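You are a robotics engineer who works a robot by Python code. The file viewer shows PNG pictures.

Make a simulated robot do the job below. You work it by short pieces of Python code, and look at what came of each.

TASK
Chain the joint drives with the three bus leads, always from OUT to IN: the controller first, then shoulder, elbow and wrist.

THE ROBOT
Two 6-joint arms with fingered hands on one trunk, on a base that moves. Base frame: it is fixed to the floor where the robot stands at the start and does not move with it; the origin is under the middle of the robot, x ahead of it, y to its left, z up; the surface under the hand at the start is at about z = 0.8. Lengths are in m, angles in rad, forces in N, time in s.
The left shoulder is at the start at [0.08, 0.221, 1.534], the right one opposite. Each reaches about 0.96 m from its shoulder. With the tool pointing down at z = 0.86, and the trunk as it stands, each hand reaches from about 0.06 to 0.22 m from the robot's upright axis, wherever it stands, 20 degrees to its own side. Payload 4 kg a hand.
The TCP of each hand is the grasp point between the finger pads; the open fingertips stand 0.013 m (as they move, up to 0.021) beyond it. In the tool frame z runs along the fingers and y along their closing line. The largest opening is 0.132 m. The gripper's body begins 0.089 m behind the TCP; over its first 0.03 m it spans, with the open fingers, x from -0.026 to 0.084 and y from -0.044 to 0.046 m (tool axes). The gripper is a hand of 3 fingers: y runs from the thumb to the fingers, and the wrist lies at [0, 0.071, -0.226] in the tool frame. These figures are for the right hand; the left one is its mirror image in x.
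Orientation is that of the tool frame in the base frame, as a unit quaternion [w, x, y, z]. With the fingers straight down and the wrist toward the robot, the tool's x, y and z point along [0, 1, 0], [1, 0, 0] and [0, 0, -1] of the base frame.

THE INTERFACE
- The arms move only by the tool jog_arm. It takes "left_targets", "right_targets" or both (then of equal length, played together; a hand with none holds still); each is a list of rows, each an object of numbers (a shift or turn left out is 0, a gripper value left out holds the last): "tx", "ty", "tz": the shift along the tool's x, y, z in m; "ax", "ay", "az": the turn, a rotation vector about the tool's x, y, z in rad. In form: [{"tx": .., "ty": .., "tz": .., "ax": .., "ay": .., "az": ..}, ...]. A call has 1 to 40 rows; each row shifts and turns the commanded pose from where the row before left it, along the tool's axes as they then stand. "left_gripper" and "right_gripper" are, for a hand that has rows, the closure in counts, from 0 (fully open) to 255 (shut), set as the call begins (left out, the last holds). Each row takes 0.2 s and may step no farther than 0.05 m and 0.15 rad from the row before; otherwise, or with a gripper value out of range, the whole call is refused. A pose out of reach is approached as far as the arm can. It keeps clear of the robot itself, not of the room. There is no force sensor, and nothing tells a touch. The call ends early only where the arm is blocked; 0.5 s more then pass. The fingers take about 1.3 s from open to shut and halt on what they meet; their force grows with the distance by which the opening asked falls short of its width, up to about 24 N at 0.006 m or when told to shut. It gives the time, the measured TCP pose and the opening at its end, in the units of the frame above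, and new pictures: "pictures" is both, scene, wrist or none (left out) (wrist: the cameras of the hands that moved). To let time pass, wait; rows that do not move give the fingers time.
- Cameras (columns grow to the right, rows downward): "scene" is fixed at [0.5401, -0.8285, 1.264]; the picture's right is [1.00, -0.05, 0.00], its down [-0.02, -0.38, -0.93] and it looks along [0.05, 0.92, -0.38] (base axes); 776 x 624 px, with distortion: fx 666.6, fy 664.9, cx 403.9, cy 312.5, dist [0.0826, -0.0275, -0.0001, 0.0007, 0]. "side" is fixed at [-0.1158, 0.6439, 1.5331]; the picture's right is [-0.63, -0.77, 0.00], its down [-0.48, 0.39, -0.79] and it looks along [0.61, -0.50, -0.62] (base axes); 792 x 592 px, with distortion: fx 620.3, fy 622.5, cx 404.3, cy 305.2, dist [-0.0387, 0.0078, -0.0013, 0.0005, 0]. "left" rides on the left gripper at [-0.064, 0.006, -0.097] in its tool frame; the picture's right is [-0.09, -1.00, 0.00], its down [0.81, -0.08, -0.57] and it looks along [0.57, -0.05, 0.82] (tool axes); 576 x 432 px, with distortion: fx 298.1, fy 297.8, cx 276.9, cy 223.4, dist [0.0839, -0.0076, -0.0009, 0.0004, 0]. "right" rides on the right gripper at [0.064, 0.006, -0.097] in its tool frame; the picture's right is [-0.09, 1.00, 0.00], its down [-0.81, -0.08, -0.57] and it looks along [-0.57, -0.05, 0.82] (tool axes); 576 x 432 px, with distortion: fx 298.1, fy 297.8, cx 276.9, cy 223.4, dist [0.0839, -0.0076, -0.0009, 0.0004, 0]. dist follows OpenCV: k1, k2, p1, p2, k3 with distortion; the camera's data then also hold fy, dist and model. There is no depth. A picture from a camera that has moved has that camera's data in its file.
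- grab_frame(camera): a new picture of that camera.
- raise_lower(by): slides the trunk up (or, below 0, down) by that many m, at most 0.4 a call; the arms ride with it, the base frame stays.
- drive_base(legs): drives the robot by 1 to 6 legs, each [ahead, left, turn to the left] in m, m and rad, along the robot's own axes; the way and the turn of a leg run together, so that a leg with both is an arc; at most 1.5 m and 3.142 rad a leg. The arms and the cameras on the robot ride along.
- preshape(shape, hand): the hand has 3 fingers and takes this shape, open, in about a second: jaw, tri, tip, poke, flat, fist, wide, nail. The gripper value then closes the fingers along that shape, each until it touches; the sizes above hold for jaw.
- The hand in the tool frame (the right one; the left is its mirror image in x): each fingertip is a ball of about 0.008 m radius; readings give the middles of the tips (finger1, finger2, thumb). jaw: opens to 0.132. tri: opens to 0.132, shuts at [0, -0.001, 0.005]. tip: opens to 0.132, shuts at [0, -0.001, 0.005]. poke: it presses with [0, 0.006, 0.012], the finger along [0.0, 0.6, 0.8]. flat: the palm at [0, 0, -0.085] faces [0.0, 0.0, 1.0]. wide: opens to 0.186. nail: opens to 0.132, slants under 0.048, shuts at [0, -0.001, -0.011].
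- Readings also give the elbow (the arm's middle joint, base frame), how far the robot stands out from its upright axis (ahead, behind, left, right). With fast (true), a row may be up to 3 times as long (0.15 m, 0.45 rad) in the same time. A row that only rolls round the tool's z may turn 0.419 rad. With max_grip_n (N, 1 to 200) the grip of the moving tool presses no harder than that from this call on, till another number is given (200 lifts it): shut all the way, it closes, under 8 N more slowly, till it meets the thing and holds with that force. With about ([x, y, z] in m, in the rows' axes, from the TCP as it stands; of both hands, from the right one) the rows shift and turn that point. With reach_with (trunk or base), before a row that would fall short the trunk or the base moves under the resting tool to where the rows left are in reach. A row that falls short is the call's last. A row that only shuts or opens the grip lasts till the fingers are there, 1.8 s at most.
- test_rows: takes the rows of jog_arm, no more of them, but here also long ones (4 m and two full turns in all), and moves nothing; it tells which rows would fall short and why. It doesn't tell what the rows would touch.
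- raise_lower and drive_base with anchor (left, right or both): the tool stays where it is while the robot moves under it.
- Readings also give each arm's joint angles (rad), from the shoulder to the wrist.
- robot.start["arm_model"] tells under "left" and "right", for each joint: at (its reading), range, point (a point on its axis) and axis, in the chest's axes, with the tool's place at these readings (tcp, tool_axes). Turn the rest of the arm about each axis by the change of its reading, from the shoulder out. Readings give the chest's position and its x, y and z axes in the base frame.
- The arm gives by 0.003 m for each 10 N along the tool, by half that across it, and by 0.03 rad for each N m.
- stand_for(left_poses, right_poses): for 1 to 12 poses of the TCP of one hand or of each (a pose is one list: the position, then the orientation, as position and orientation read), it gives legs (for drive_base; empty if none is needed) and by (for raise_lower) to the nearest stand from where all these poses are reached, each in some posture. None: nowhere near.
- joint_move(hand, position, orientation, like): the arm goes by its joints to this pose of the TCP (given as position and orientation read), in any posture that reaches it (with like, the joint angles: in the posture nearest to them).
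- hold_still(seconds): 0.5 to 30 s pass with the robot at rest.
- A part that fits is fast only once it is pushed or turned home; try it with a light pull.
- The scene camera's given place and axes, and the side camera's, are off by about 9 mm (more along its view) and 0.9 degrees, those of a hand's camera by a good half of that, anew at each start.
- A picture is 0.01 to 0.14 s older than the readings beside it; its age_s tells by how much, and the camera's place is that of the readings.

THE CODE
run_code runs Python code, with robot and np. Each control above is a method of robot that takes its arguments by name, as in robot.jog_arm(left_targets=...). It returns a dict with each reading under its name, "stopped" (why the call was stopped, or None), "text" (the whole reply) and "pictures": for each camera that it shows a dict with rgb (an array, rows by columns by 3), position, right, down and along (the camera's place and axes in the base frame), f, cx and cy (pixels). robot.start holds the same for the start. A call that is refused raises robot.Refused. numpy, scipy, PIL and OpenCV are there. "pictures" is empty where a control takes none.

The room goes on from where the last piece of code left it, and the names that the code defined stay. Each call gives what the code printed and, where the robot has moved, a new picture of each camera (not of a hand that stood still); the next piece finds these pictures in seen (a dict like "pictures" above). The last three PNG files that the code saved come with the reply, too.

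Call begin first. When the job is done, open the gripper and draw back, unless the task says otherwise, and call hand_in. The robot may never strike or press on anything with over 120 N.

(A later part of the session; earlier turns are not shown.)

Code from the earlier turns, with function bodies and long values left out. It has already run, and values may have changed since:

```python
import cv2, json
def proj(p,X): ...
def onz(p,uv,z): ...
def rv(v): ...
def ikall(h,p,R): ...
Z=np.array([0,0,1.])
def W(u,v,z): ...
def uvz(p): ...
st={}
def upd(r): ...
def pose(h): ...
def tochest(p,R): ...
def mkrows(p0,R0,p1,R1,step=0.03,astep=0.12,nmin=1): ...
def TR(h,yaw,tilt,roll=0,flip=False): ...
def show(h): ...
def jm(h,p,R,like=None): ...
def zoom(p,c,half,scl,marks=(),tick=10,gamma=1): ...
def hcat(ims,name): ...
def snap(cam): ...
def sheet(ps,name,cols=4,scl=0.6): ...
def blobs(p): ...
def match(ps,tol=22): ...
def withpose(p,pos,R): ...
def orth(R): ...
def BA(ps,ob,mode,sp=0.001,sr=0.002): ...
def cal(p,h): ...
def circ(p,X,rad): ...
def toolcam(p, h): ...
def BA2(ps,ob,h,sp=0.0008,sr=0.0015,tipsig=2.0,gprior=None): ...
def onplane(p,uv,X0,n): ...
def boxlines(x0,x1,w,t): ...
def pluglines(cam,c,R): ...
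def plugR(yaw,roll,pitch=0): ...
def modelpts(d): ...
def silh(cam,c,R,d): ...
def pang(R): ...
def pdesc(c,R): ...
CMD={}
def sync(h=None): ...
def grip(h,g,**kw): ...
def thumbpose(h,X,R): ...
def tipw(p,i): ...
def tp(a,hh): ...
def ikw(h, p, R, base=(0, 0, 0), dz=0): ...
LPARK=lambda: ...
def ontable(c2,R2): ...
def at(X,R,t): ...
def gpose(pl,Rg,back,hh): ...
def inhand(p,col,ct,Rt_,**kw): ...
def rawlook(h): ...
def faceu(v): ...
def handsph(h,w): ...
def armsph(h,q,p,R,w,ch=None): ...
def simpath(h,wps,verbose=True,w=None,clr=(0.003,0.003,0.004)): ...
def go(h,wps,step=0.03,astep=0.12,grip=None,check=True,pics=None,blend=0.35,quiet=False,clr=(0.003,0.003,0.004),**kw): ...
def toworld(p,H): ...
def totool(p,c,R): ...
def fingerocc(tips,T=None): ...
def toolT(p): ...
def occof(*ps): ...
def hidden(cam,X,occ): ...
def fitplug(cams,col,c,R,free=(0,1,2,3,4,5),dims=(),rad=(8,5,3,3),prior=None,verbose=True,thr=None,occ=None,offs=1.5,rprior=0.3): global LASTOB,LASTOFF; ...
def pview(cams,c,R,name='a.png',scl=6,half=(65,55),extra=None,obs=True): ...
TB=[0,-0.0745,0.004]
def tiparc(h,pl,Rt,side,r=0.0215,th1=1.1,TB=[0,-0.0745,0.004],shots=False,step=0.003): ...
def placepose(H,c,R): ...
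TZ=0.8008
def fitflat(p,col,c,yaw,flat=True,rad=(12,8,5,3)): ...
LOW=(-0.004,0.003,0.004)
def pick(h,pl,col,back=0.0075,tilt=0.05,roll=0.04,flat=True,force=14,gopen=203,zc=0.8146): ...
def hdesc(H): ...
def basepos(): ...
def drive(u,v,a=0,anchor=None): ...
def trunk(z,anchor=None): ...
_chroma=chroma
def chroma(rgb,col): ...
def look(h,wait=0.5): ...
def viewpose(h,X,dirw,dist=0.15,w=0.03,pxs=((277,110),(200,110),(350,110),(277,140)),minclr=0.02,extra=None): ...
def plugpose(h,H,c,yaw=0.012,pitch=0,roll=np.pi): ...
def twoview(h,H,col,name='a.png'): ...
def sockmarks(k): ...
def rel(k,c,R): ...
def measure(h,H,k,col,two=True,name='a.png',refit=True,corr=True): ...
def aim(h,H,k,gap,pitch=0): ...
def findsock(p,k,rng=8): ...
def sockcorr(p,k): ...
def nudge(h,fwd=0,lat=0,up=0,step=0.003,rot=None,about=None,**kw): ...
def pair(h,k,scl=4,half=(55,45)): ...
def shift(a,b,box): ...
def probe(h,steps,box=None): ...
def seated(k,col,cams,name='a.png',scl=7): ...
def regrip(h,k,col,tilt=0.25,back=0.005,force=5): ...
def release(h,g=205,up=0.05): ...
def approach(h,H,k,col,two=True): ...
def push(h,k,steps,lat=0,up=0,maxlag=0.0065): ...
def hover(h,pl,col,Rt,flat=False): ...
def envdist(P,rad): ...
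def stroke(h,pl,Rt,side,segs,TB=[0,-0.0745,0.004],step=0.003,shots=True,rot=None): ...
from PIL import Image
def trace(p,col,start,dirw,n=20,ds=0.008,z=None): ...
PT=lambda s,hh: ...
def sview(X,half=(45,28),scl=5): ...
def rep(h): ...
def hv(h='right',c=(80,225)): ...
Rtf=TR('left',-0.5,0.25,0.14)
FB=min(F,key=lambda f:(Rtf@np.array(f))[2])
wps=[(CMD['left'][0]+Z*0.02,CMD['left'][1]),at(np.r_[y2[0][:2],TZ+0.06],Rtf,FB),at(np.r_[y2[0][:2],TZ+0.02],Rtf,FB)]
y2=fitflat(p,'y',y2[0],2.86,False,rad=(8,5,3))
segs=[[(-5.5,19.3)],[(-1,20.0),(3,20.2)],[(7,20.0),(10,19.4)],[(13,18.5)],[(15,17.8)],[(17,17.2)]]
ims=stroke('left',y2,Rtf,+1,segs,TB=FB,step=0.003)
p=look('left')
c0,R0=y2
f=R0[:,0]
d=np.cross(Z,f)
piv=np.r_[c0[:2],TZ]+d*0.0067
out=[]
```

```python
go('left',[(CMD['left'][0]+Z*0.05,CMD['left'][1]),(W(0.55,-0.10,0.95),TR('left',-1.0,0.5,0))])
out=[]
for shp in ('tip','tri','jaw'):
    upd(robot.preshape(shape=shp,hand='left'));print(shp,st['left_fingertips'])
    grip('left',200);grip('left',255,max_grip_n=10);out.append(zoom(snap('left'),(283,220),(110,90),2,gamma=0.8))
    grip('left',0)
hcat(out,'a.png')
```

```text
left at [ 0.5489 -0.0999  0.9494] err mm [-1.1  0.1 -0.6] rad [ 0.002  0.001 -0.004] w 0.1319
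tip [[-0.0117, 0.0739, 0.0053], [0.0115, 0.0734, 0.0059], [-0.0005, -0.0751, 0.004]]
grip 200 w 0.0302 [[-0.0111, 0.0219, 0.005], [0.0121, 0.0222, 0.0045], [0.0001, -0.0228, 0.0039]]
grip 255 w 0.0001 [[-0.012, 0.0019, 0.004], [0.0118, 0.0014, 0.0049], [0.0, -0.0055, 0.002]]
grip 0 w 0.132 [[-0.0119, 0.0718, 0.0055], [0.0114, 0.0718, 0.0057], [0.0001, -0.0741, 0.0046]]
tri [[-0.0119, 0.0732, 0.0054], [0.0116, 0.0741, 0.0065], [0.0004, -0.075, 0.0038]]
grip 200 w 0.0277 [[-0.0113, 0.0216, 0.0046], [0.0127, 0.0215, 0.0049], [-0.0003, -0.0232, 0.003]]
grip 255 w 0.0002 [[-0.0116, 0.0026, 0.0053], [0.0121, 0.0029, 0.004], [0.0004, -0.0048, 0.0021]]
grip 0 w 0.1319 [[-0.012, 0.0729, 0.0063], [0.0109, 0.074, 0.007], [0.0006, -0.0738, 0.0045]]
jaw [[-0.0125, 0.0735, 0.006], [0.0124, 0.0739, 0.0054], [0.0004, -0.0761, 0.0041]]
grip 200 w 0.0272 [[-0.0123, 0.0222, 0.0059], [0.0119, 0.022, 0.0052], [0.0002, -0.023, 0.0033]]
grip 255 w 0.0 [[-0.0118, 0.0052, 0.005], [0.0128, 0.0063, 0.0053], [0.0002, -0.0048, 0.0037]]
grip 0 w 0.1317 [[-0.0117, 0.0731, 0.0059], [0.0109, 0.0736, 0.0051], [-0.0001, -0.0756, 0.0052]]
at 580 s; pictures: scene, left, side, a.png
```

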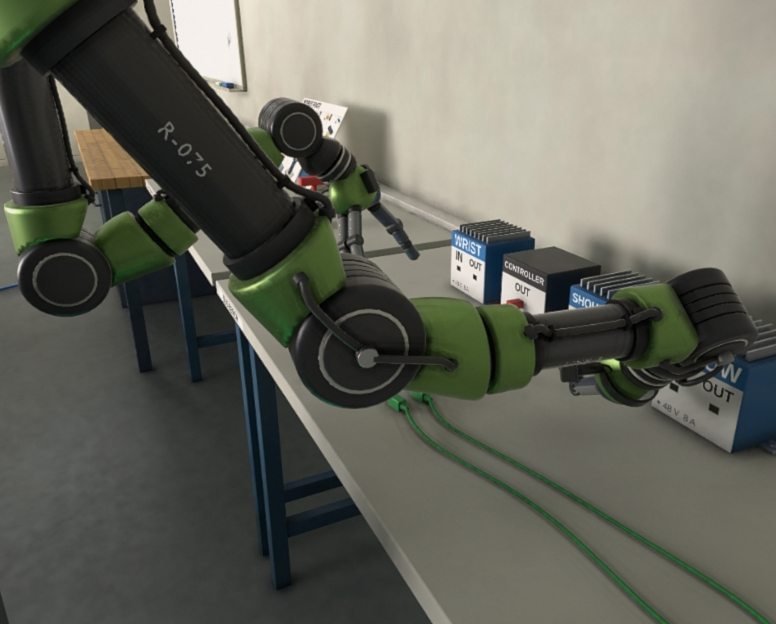

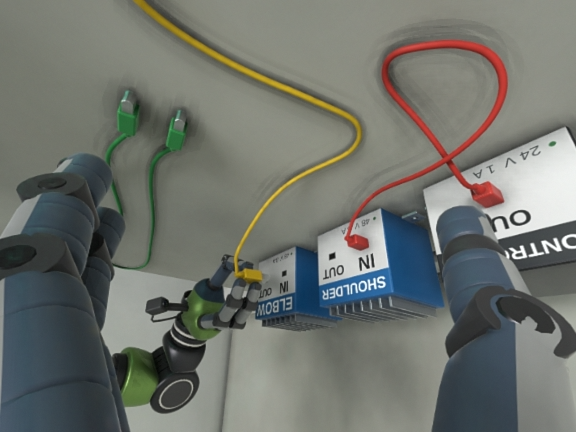

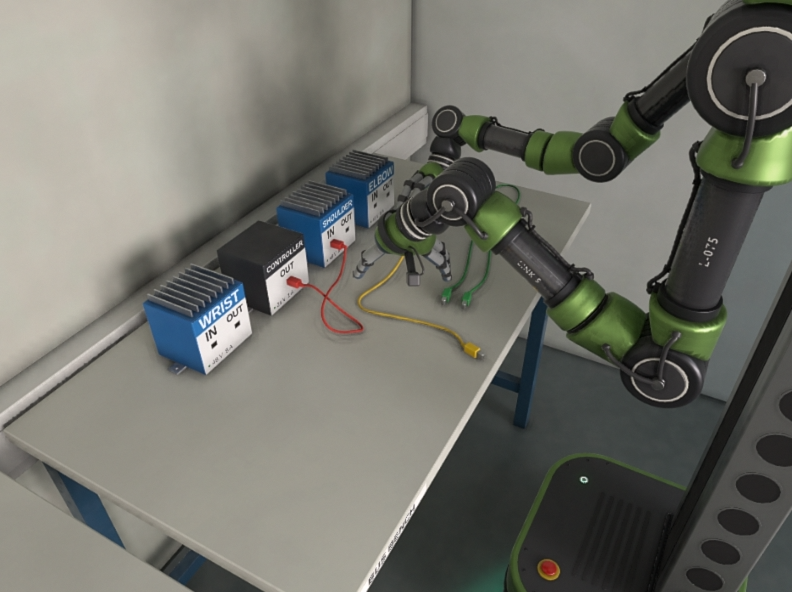

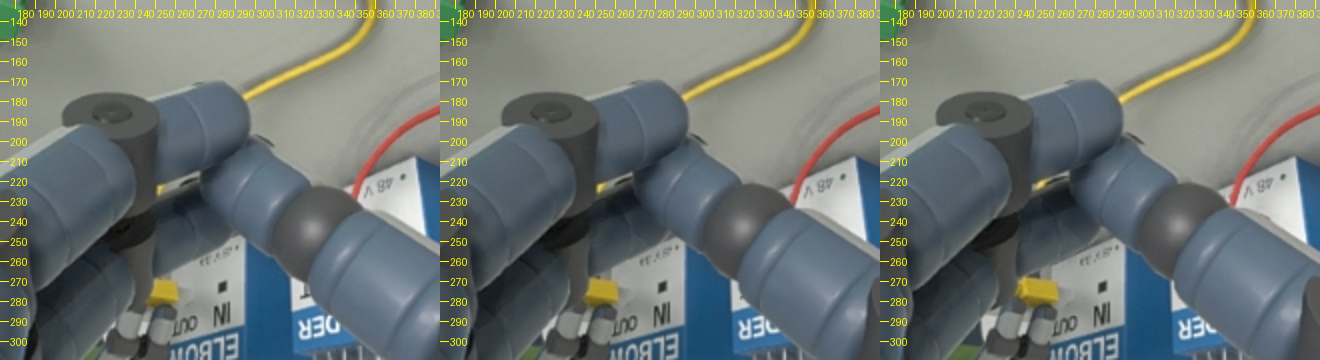

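```python
for ro,z in ((1.6,0.875),(1.8,0.875),(1.95,0.89),(2.1,0.92)):
    print(ro,z,simpath('right',[(W(0.68,-0.35,z+0.01),TR('right',0,0,1.4)),(W(0.68,-0.35,z),TR('right',0,0,ro))]))
```

```text
q [ 0.13  0.52  0.97  0.69 -1.59 -1.72] margin 0.40 err 0.0000 clear table/box/arm mm [ 37.  85. 245.] [2, 16, 8]
  q [ 0.16  0.61  0.65  0.89 -1.5  -1.91] margin 0.40 err 0.0002 clear table/box/arm mm [ 18.  84. 248.] [2, 17, 8]
1.6 0.875 True
  q [ 0.13  0.52  0.97  0.69 -1.59 -1.72] margin 0.40 err 0.0000 clear table/box/arm mm [ 37.  85. 245.] [2, 16, 8]
  q [ 0.17  0.69  0.37  1.07 -1.48 -2.1 ] margin 0.28 err 0.0133 clear table/box/arm mm [  4.  85. 247.] [12, 16, 8]
1.8 0.875 False
  q [ 0.13  0.51  1.03  0.7  -1.63 -1.69] margin 0.38 err 0.0001 clear table/box/arm mm [ 51.  86. 243.] [2, 16, 8]
  q [ 0.17  0.59  0.53  1.19 -1.57 -2.04] margin 0.20 err 0.0266 clear table/box/arm mm [  4.  85. 244.] [12, 16, 8]
1.95 0.89 False
  q [ 0.13  0.5   1.13  0.7  -1.7  -1.63] margin 0.31 err 0.0003 clear table/box/arm mm [ 66.  90. 241.] [2, 16, 8]
  q [ 0.16  0.79  0.12  1.33 -1.59 -2.25] margin 0.08 err 0.0387 clear table/box/arm mm [ 14.  85. 241.] [17, 16, 8]
2.1 0.92 False
at 580 s; pictures: none, as the robot has not moved
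```

```python
go('right',[(W(0.68,-0.35,0.89),TR('right',0,0,1.45)),(W(0.68,-0.35,0.877),TR('right',0,0,1.6))],step=0.01,astep=0.08)
go('left',(W(0.60,-0.14,0.90),TR('left',-0.9,0.35,0)));pA=look('left')
go('left',(W(0.56,-0.20,0.90),TR('left',-0.25,0.45,0.0)));pB=look('left')
hcat([Image.fromarray(pA['rgb']),Image.fromarray(pB['rgb'])],'a.png')
```

```text
right at [ 0.6805 -0.3496  0.8759] err mm [ 0.5  0.4 -1.1] rad [-0.005 -0.003 -0.005] w 0.0115
left at [ 0.5992 -0.1393  0.8996] err mm [-0.8  0.7 -0.4] rad [ 0.001 -0.002 -0.003] w 0.1317
left at [ 0.5592 -0.2002  0.9018] err mm [-0.8 -0.2  1.8] rad [ 0.002 -0.004  0.003] w 0.1317
at 585 s; pictures: scene, right, left, side, a.png
```

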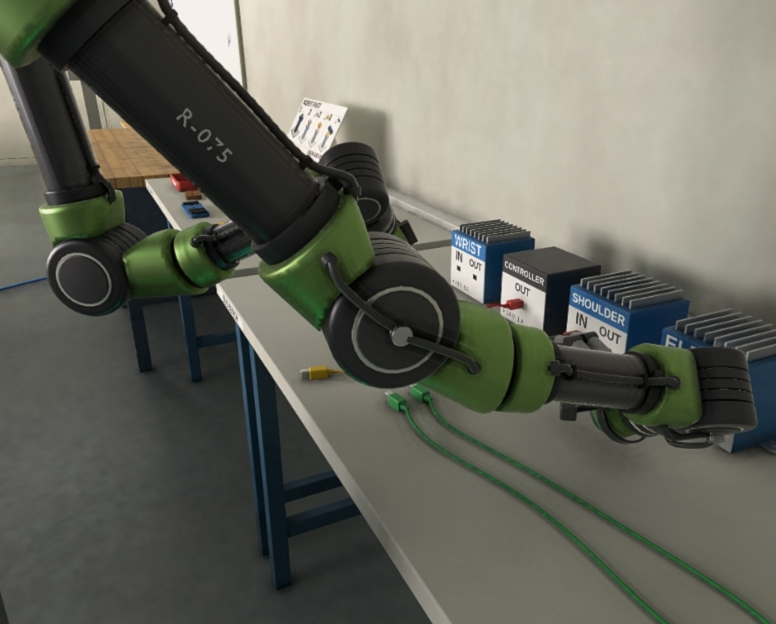

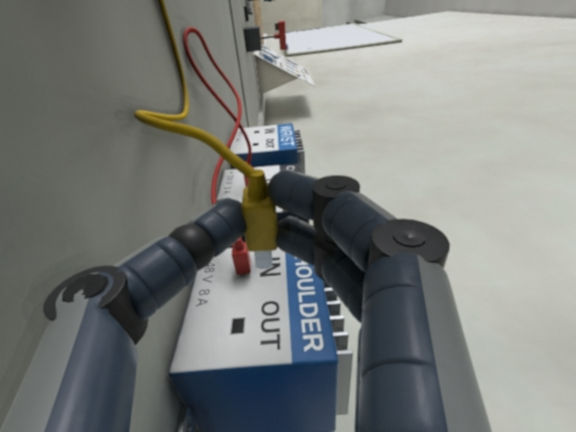

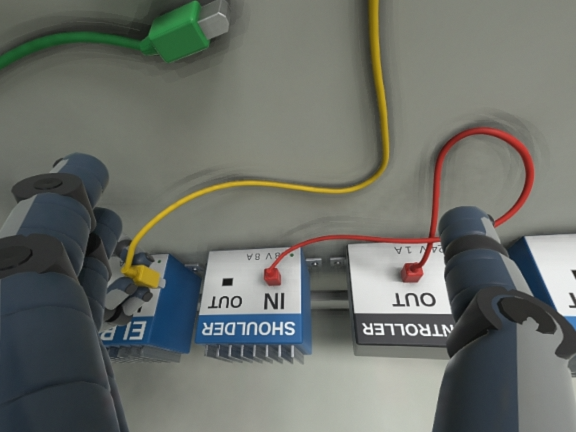

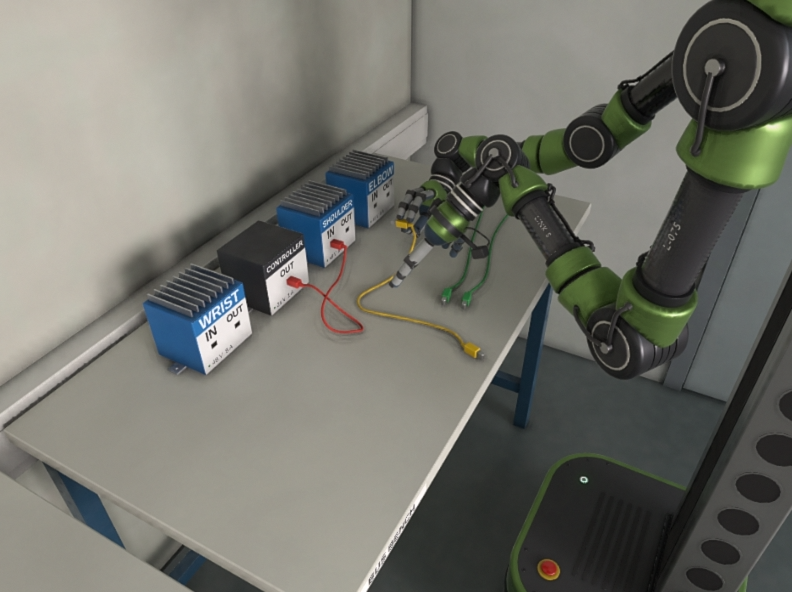

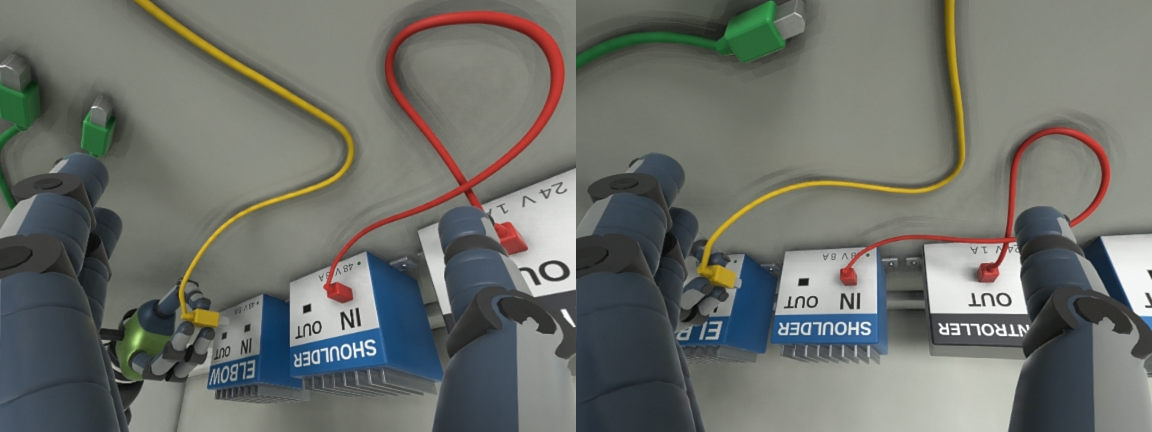

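```python
def ridge(p,col,thr=None):
    ch=cv2.GaussianBlur(_chroma(p['rgb'],col),(0,0),1.0);thr=thr or {'y':35,'r':35,'g':22}[col]
    m=(ch>thr).astype(np.uint8);dt=cv2.distanceTransform(m,cv2.DIST_L2,5);dt=cv2.GaussianBlur(dt,(0,0),1.0)
    mx=((dt>=np.roll(dt,1,0))&(dt>=np.roll(dt,-1,0))&(2*dt-np.roll(dt,2,0)-np.roll(dt,-2,0)>0.6))|((dt>=np.roll(dt,1,1))&(dt>=np.roll(dt,-1,1))&(2*dt-np.roll(dt,2,1)-np.roll(dt,-2,1)>0.6))
    yy,xx=np.nonzero(mx&(dt>0.9));return np.c_[xx,yy].astype(float)
from scipy.spatial import cKDTree
def cable3d(ps,col,every=12,zr=(0.799,0.90)):
    rs=[ridge(p,col) for p in ps];trees=[cKDTree(r) for r in rs];out=[];sel=[]
    for uv in rs[0]:
        if all(np.linalg.norm(uv-s)>every for s in sel): sel.append(uv)
    for uv in sel:
        zs=np.arange(zr[0],zr[1],0.0005);X=np.array([onz(ps[0],uv,z) for z in zs[[0,-1]]]);X=X[0]+np.outer(np.linspace(0,1,len(zs)),X[1]-X[0])
        e=sum(np.minimum(t.query(proj(p,X))[0],6)**2 for p,t in zip(ps[1:],trees[1:]));j=e.argmin();out.append(np.r_[uvz(X[j]),np.sqrt(e[j])])
    return np.array(out)
pR=look('right',0)
Y=cable3d([pB,pA,pR],'y',16);print(np.round(Y[np.argsort(Y[:,1])],4))
Rd=cable3d([pB,pA],'r',22);print(np.round(Rd[np.argsort(Rd[:,1])],3))
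```

```text
[[ 0.6778 -0.3409  0.875   0.7239]
 [ 0.6956 -0.3393  0.879   5.1929]
 [ 0.6568 -0.3383  0.871   1.5206]
 [ 0.6491 -0.3321  0.861   1.6833]
 [ 0.6472 -0.3245  0.851   1.3546]
 [ 0.6464 -0.3162  0.842   1.5227]
 [ 0.6461 -0.3069  0.8335  1.6252]
 [ 0.6471 -0.2962  0.825   1.3727]
 [ 0.6485 -0.285   0.818   1.1091]
 [ 0.6521 -0.2717  0.8105  1.1121]
 [ 0.6549 -0.2589  0.8065  0.7775]
 [ 0.6594 -0.2453  0.8045  0.4043]
 [ 0.6646 -0.2314  0.802   0.6364]
 [ 0.6693 -0.218   0.802   0.7315]
 [ 0.6749 -0.2045  0.8015  0.4782]
 [ 0.6805 -0.1907  0.801   0.6184]
 [ 0.6815 -0.169   0.8035  0.9079]
 [ 0.5394 -0.159   0.799   6.0736]
 [ 0.5451 -0.1564  0.8015  6.0355]
 [ 0.5521 -0.1551  0.802   6.0016]
 [ 0.56   -0.1537  0.802   6.0106]
 [ 0.5688 -0.1522  0.802   6.0173]
 [ 0.6745 -0.1509  0.804   2.5195]
 [ 0.5782 -0.15    0.8025  6.0018]
 [ 0.5888 -0.1471  0.803   6.0043]
 [ 0.6009 -0.1444  0.803   6.0116]
 [ 0.615  -0.1418  0.8025  6.0269]
 [ 0.6644 -0.1407  0.8035  2.4462]
 [ 0.6304 -0.1391  0.8025  6.0024]
 [ 0.6497 -0.1364  0.802   6.0144]]
[[ 0.785 -0.251  0.841  0.102]
 [ 0.761 -0.233  0.828  0.357]
 [ 0.75  -0.21   0.821  0.251]
 [ 0.743 -0.185  0.819  0.358]
 [ 0.732 -0.162  0.825  0.41 ]
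 [ 0.727 -0.143  0.83   0.204]
 [ 0.651 -0.125  0.884  0.292]
 [ 0.799 -0.108  0.8    0.319]
 [ 0.716 -0.107  0.839  0.244]
 [ 0.82  -0.1    0.833  0.471]
 [ 0.648 -0.099  0.804  0.074]
 [ 0.665 -0.098  0.811  0.42 ]
 [ 0.681 -0.097  0.821  0.284]
 [ 0.634 -0.094  0.802  0.308]
 [ 0.602 -0.086  0.866  0.445]
 [ 0.628 -0.084  0.802  0.31 ]
 [ 0.611 -0.077  0.832  0.251]
 [ 0.755 -0.076  0.801  0.128]
 [ 0.628 -0.072  0.806  0.085]
 [ 0.691 -0.055  0.837  0.353]
 [ 0.652 -0.047  0.816  0.349]
 [ 0.682 -0.046  0.831  0.415]]
at 585 s; pictures: none, as the robot has not moved
```

```python
Rp=TR('left',-1.45,0.4,-0.2);Xp=W(0.663,-0.236,TZ)
wps=[(W(0.58,-0.20,0.91),TR('left',-0.9,0.4,-0.1)),at(Xp+Z*0.06,Rp,TB),at(Xp+Z*0.03,Rp,TB),at(Xp+Z*0.01,Rp,TB)]
print(simpath('left',wps));go('left',wps[:3]);p=look('left')
cb,ws=trace(p,'y',W(0.677,-0.198,0.8),W(-0.35,-1,0),10,0.005,z=TZ+0.0022);print(np.round(uvz(cb),4),ws)
Tp,TRr=toolT(p);tb=Tp+TRr@np.array(TB);print('thumb by cam',uvz(tb))
hcat([zoom(p,(460,190),(110,90),4,marks=[proj(p,cb),circ(p,tb,0.008)])],'a.png')
```

```text
q [-0.31  0.05  2.03 -0.31 -1.45 -2.06] margin 0.30 err 0.0000 clear table/box/arm mm [ 83. 151. 119.] [4, 0, 8]
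  q [-0.26  0.18  1.77  0.1  -1.36 -2.57] margin 0.30 err 0.0000 clear table/box/arm mm [ 51. 129.  92.] [0, 0, 0]
  q [-0.26  0.17  1.71  0.1  -1.27 -2.58] margin 0.30 err 0.0000 clear table/box/arm mm [ 21. 129.  93.] [0, 0, 0]
  q [-0.26  0.16  1.66  0.1  -1.22 -2.59] margin 0.30 err 0.0002 clear table/box/arm mm [  1. 129.  99.] [0, 0, 0]
False
left at [ 0.5907 -0.2422  0.8493] err mm [-0.4  1.   0.1] rad [-0.004  0.007 -0.001] w 0.1317
[[ 0.6748 -0.2025  0.803 ]
 [ 0.673  -0.2072  0.803 ]
 [ 0.6713 -0.2119  0.803 ]
 [ 0.6695 -0.2166  0.803 ]
 [ 0.6679 -0.2213  0.803 ]
 [ 0.6663 -0.2261  0.803 ]
 [ 0.6648 -0.2308  0.803 ]
 [ 0.6634 -0.2356  0.803 ]
 [ 0.6621 -0.2405  0.803 ]
 [ 0.6612 -0.2454  0.803 ]] [5.4 5.2 5.4 5.4 5.2 5.2 5.4 5.4 5.2 5.2]
thumb by cam [ 0.6638 -0.2363  0.8304]
at 588 s; pictures: scene, left, side, a.png
```

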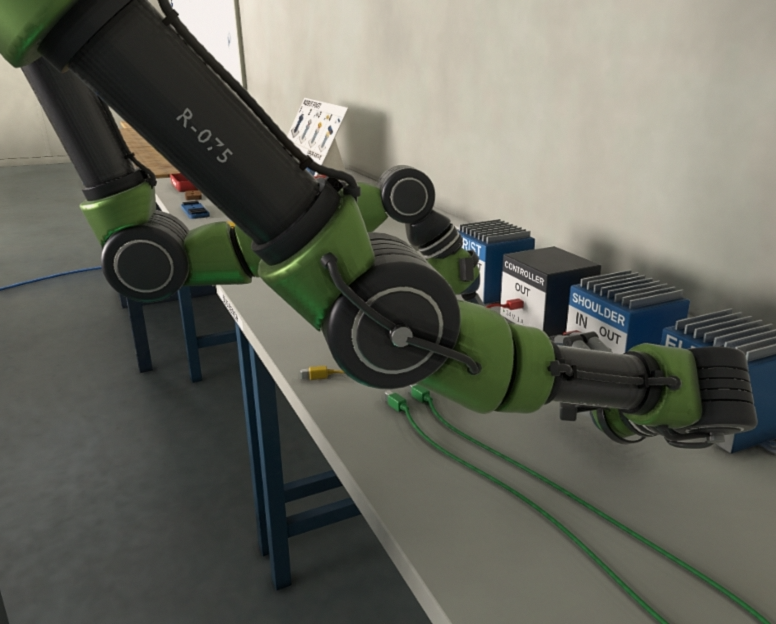

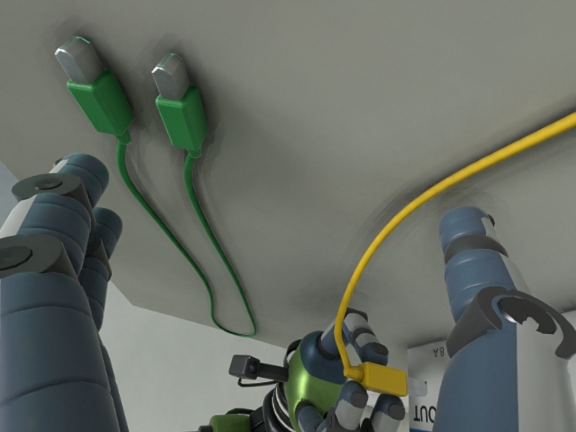

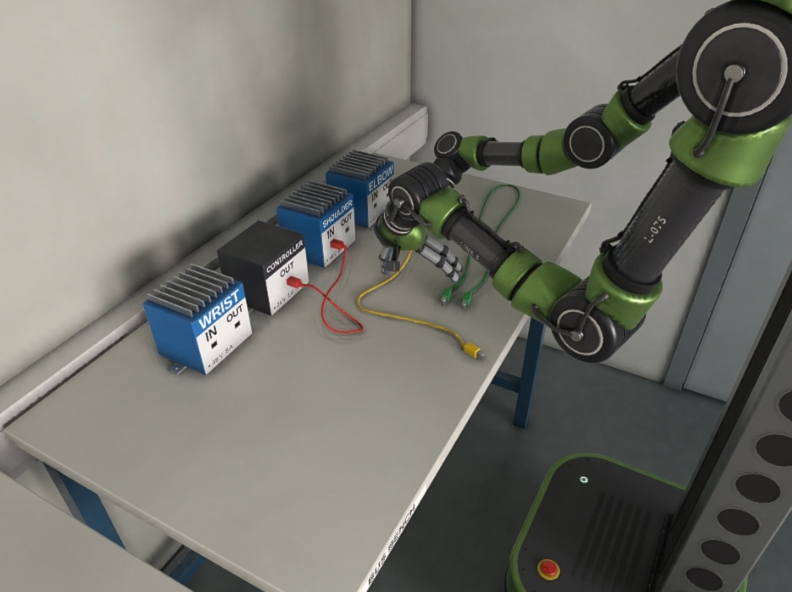

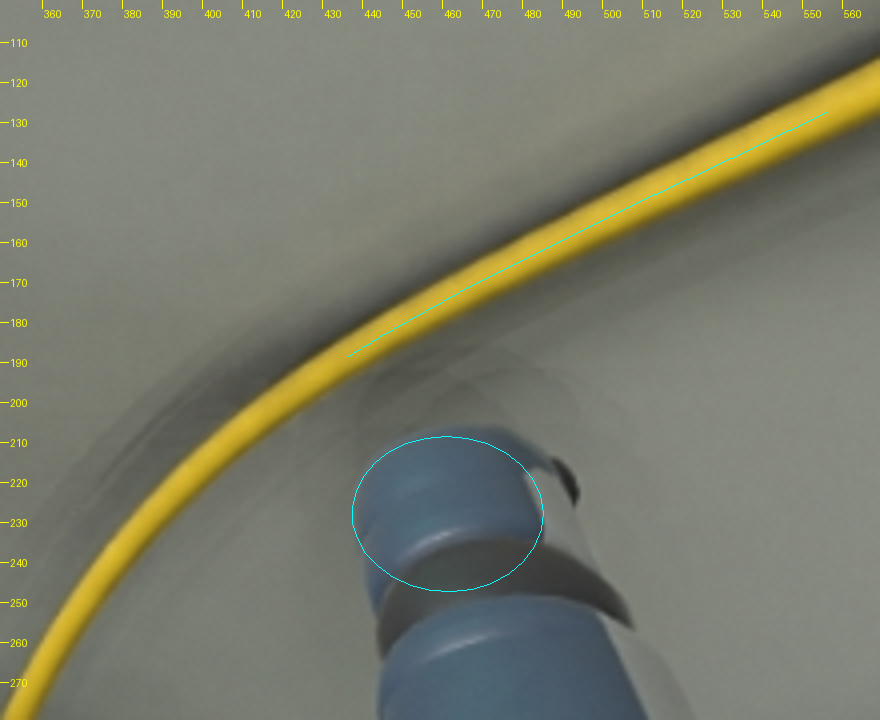

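```python
Xp=W(0.6618,-0.236,TZ)
go('left',[at(Xp+Z*0.016,Rp,TB),at(Xp+Z*0.0092,Rp,TB)],step=0.003,blend=0,clr=LOW);rep('left');q0=snap('left')
wps=[(W(0.678,-0.35,0.872),TR('right',0,0.0,1.3)),(W(0.675,-0.355,0.858),TR('right',-0.05,0.05,0.7)),(W(0.672,-0.362,0.835),TR('right',-0.2,0.05,0.15)),(W(0.672,-0.366,0.8165),TR('right',-0.2,0.05,0.08))]
print(simpath('right',wps,clr=LOW))
go('right',wps,step=0.008,astep=0.12,clr=LOW,blend=0);rep('left');q1=snap('left')
hcat([Image.fromarray(q0['rgb']),Image.fromarray(q1['rgb'])],'a.png')
```

```text
left at [ 0.5898 -0.2433  0.8303] err mm [-0.1 -0.2  1.9] rad [-0.005  0.001  0.   ] w 0.1317
thumb [ 0.6621 -0.2361  0.8115] h 10.7 lag [ 0.1  0.2 -1.9] defl [-0.005  0.001  0.   ] [-0.0002 -0.075   0.0041]
  q [ 0.1   0.5   1.03  0.6  -1.6  -1.68] margin 0.41 err 0.0000 clear table/box/arm mm [ 21.  86. 103.] [2, 16, 0]
  q [-0.09  0.43  1.36 -0.   -1.75 -1.41] margin 0.26 err 0.0000 clear table/box/arm mm [31. 90. 95.] [2, 16, 9]
  q [-0.3   0.52  1.18 -0.53 -1.91 -1.18] margin 0.10 err 0.0000 clear table/box/arm mm [19. 97. 77.] [0, 6, 10]
  q [-0.32  0.55  1.08 -0.58 -1.88 -1.15] margin 0.10 err 0.0000 clear table/box/arm mm [ 1. 96. 71.] [0, 6, 10]
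True
right at [ 0.6706 -0.3662  0.8162] err mm [-1.4 -0.2 -0.3] rad [ 0.001  0.006 -0.001] w 0.0111
thumb [ 0.6624 -0.2361  0.8113] h 10.5 lag [-0.1  0.  -1.5] defl [-0.004 -0.001 -0.002] [-0.0002 -0.075   0.0041]
at 594 s; pictures: scene, right, left, side, a.png
```

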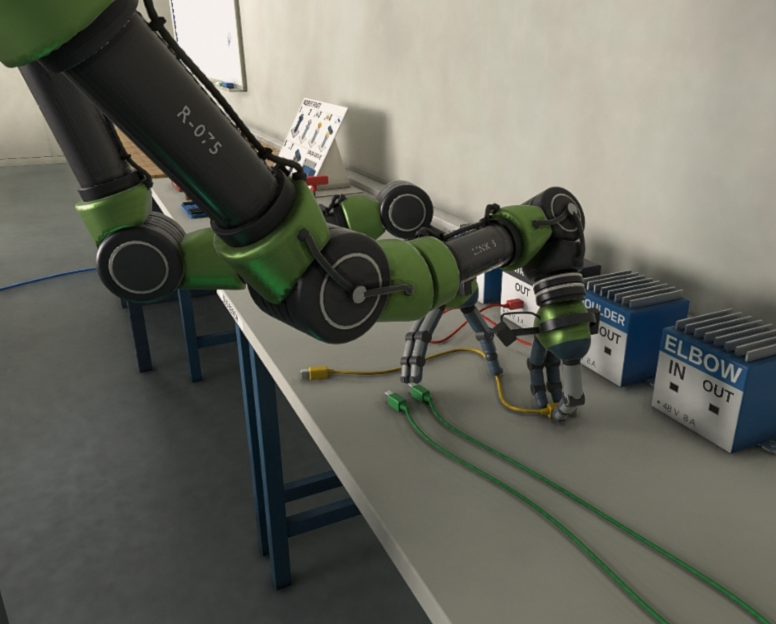

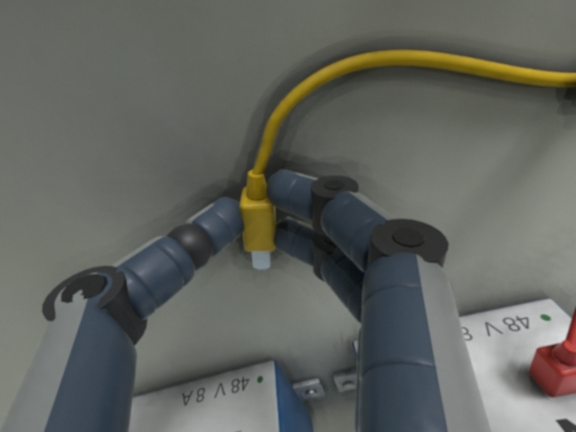

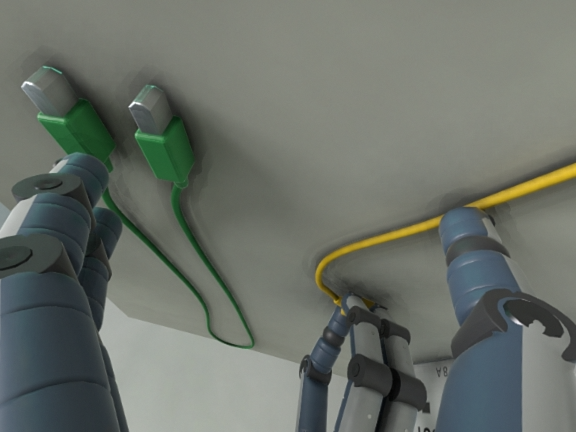

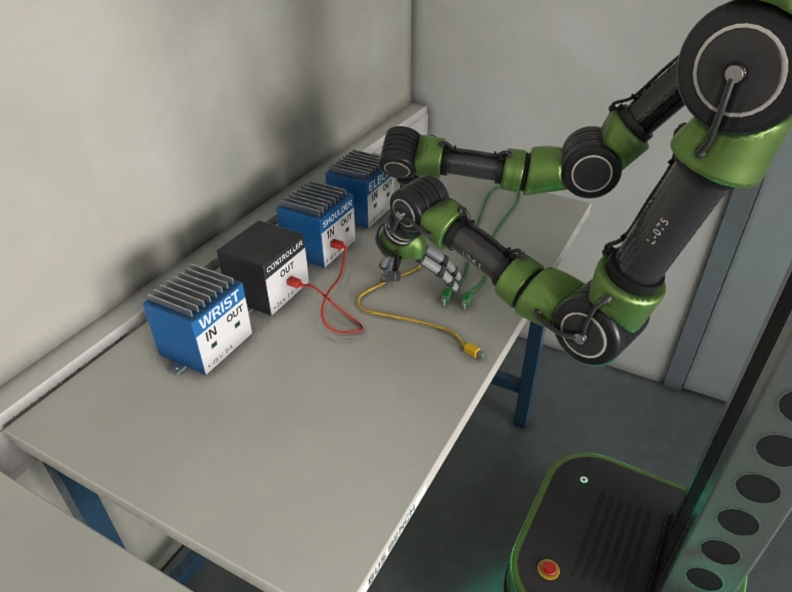

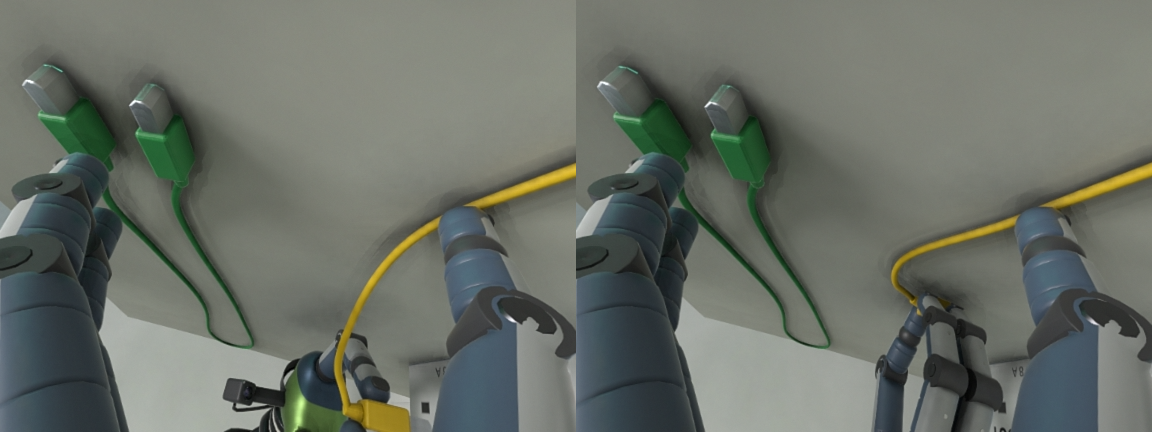

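```python
ims=[]
for g in (215,190,160,140):
    grip('right',g);ims.append(zoom(snap('right'),(255,200),(70,85),3,gamma=0.8))
hcat(ims,'a.png')
```

```text
grip 215 w 0.0192 [[0.012, 0.0172, 0.0052], [-0.0122, 0.0178, 0.0052], [0.0001, -0.0186, 0.004]]
grip 190 w 0.0348 [[0.0121, 0.025, 0.0056], [-0.0124, 0.0245, 0.006], [0.0003, -0.027, 0.0031]]
grip 160 w 0.0531 [[0.0124, 0.033, 0.0059], [-0.0119, 0.033, 0.005], [0.0001, -0.038, 0.0037]]
grip 140 w 0.0592 [[0.0123, 0.0371, 0.005], [-0.0118, 0.0364, 0.0056], [0.0001, -0.0402, 0.0042]]
at 602 s; pictures: scene, right, side, a.png
```

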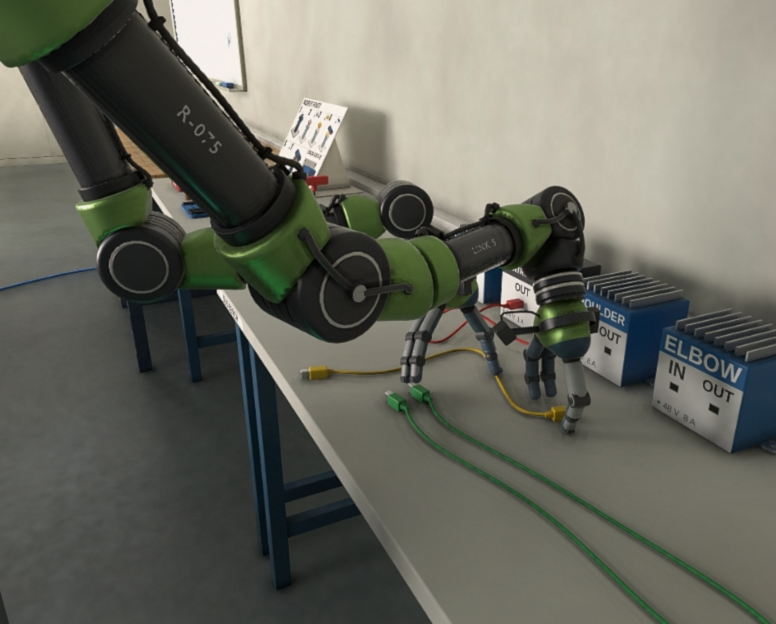

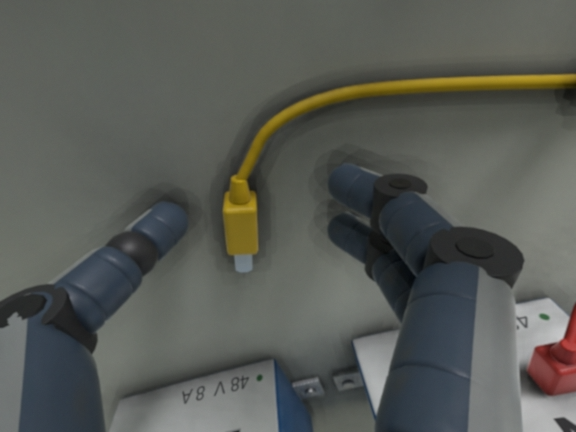

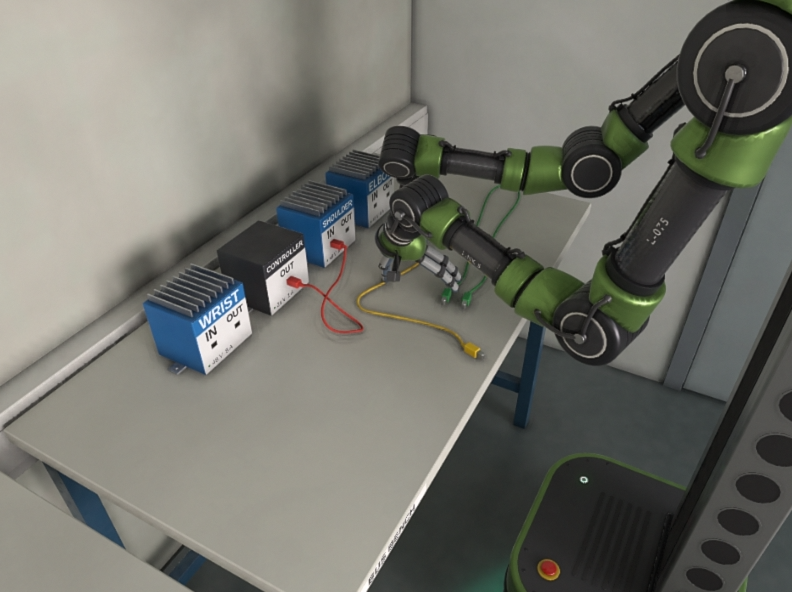

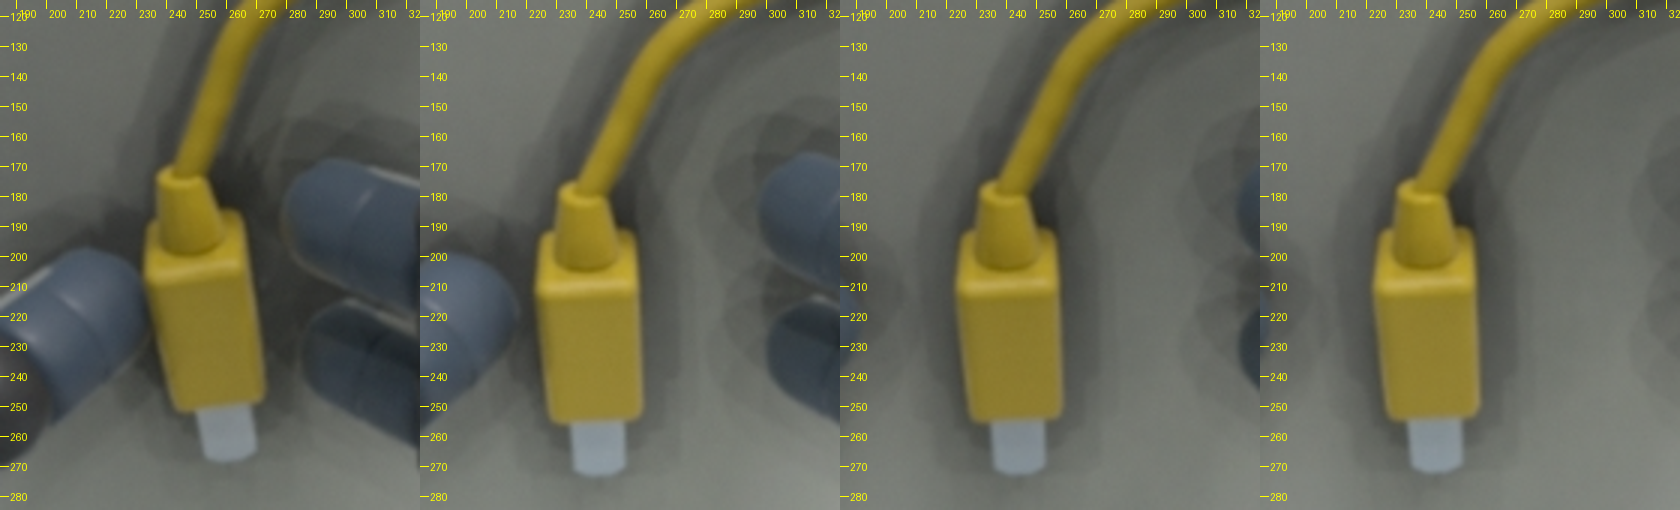

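```python
go('right',(CMD['right'][0]+Z*0.05,CMD['right'][1]),step=0.012,clr=LOW,quiet=True)
go('left',[at(Xp+Z*0.02,Rp,TB),at(Xp+Z*0.08,Rp,TB),(W(0.58,0.0,0.98),TR('left',-1.0,0.5,0))],step=0.02,clr=LOW)
p=look('right');y1=fitflat(p,'y',W(0.676,-0.374,0.81),-0.3,False)
Rtr=TR('right',0.1,0.25,0.16)
y1,p=hover('right',y1,'y',Rtr);pview([p],*y1)
```

```text
left at [0.5803 0.0009 0.98  ] err mm [0.3 0.9 0. ] rad [-0.001  0.001 -0.003] w 0.1316
fit n [61] med 0.14 c [ 0.6763 -0.3741  0.8085] yaw,roll,pitch [-0.321  1.571  0.   ] {} sig [0.0001 0.0001 0.0053] off [0. 0.]
  q [-0.32  0.55  1.25 -0.62 -2.01 -1.25] margin 0.00 err 0.0026 clear table/box/arm mm [ 51.  93. 261.] [0, 4, 17]
  q [-0.43  0.42  1.44 -0.6  -1.79 -1.3 ] margin 0.00 err 0.0026 clear table/box/arm mm [ 46.  98. 204.] [0, 4, 17]
  q [-0.43  0.41  1.41 -0.59 -1.76 -1.28] margin 0.00 err 0.0026 clear table/box/arm mm [ 33. 114. 198.] [0, 4, 17]
Traceback (most recent call last):
  File "code107", line 5, in <module>
    y1,p=hover('right',y1,'y',Rtr);pview([p],*y1)
         ~~~~~^^^^^^^^^^^^^^^^^^^^
  File "code71", line 3, in hover
    go(h,[(np.r_[CMD[h][0][:2],max(CMD[h][0][2],0.875)],CMD[h][1]),at(np.r_[pl[0][:2],TZ+0.055],Rt,TB),at(np.r_[pl[0][:2],TZ+0.042],Rt,TB)],grip=0);p=look(h)
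    ~~^^^^^^^^^^^^^^^^^^^^^^^^^^^^^^^^^^^^^^^^^^^^^^^^^^^^^^^^^^^^^^^^^^^^^^^^^^^^^^^^^^^^^^^^^^^^^^^^^^^^^^^^^^^^^^^^^^^^^^^^^^^^^^^^^^^^^^^^^^^^^
  File "code43", line 48, in go
    simpath(h,wps,True,w,clr); raise Exception('path not ok')
                               ^^^^^^^^^^^^^^^^^^^^^^^^^^^^^^
Exception: path not ok
at 608 s; pictures: scene, right, left, side
```

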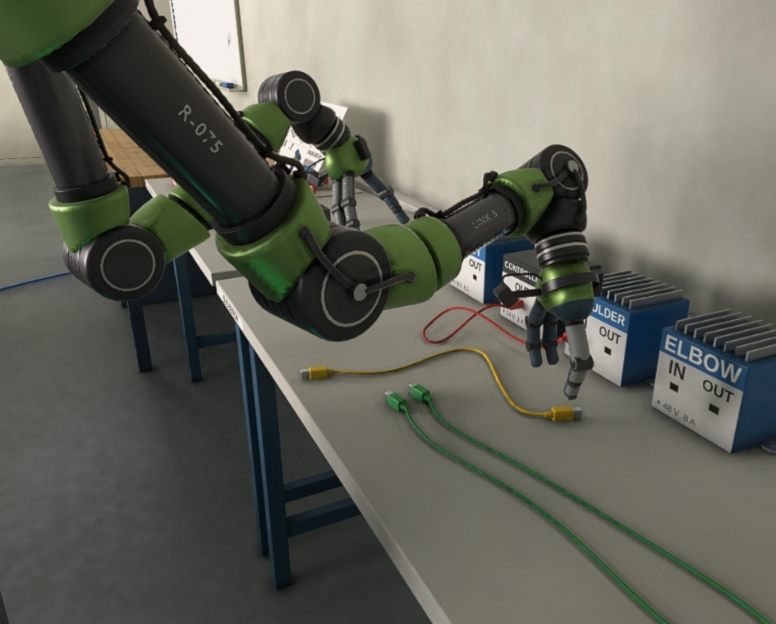

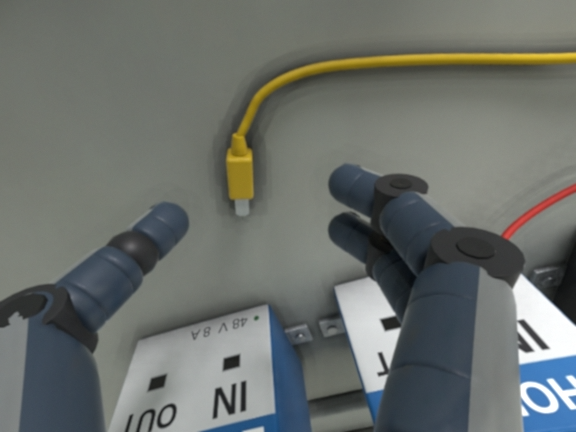

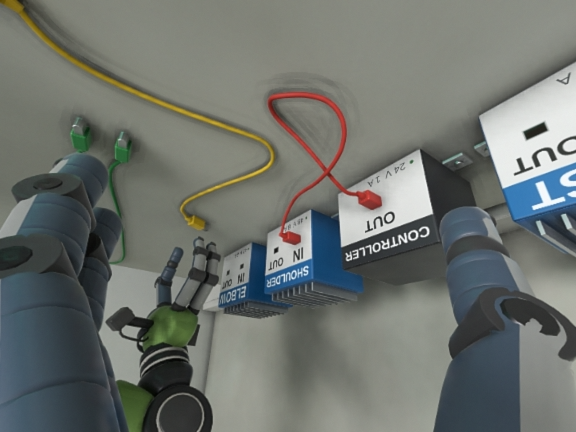

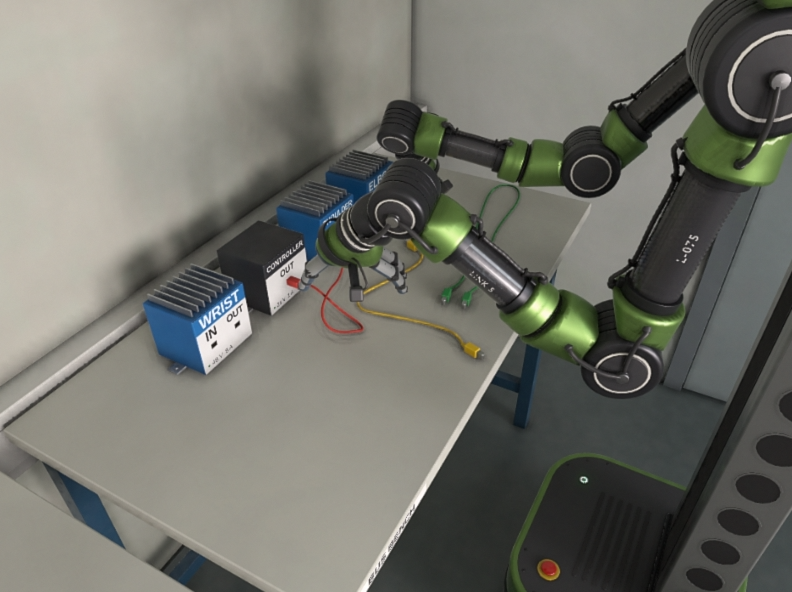

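```python
go('right',[at(np.r_[y1[0][:2],TZ+0.055],Rtr,TB),at(np.r_[y1[0][:2],TZ+0.04],Rtr,TB)],grip=0);p=look('right')
y1=fitflat(p,'y',y1[0],-0.32,False)
def rigid(h,pl,Rt,side,TB=TB):
    c,R=pl;f=R[:,0]*[1,1,0];f/=np.linalg.norm(f);d=np.cross(Z,f)*side
    piv=np.r_[c[:2],TZ]+d*0.0067;ax=np.cross(Z,d)
    def P(th,hh,s=5.5,k=1.0):
        Q=rv(ax*np.radians(th));return at(piv+Q@(-d*s+Z*hh)/1000,rv(ax*np.radians(th)*k)@Rt,TB)
    return P
P=rigid('right',y1,Rtr,-1)
print(simpath('right',[P(0,29),P(0,20)]+[P(t,20) for t in (15,30,45,55,62)],clr=LOW))
```

```text
right at [ 0.6684 -0.3013  0.856 ] err mm [ 0.3  0.4 -0.5] rad [0.004 0.002 0.001] w 0.1313
fit n [71] med 0.18 c [ 0.6763 -0.3763  0.8085] yaw,roll,pitch [-0.312  1.571  0.   ] {} sig [0.0001 0.     0.0039] off [0. 0.]
  q [-0.42  0.41  1.38 -0.59 -1.73 -1.26] margin 0.26 err 0.0002 clear table/box/arm mm [ 20. 118. 196.] [0, 4, 17]
  q [-0.42  0.4   1.36 -0.59 -1.71 -1.25] margin 0.26 err 0.0002 clear table/box/arm mm [ 11. 118. 193.] [0, 4, 17]
  q [-0.31  0.28  1.57 -0.36 -1.62 -1.27] margin 0.26 err 0.0002 clear table/box/arm mm [ 11. 120. 213.] [0, 0, 17]
  q [-0.18  0.18  1.69 -0.11 -1.49 -1.3 ] margin 0.26 err 0.0002 clear table/box/arm mm [ 11. 121. 235.] [0, 0, 8]
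  q [-0.03  0.1   1.72  0.17 -1.34 -1.37] margin 0.26 err 0.0002 clear table/box/arm mm [  9. 122. 243.] [0, 0, 8]
  q [ 0.06  0.06  1.69  0.38 -1.24 -1.46] margin 0.26 err 0.0002 clear table/box/arm mm [  7. 123. 262.] [0, 0, 8]
  q [ 0.12  0.04  1.65  0.53 -1.18 -1.55] margin 0.26 err 0.0002 clear table/box/arm mm [  5. 124. 276.] [0, 0, 8]
True
at 610 s; pictures: scene, right, side
```

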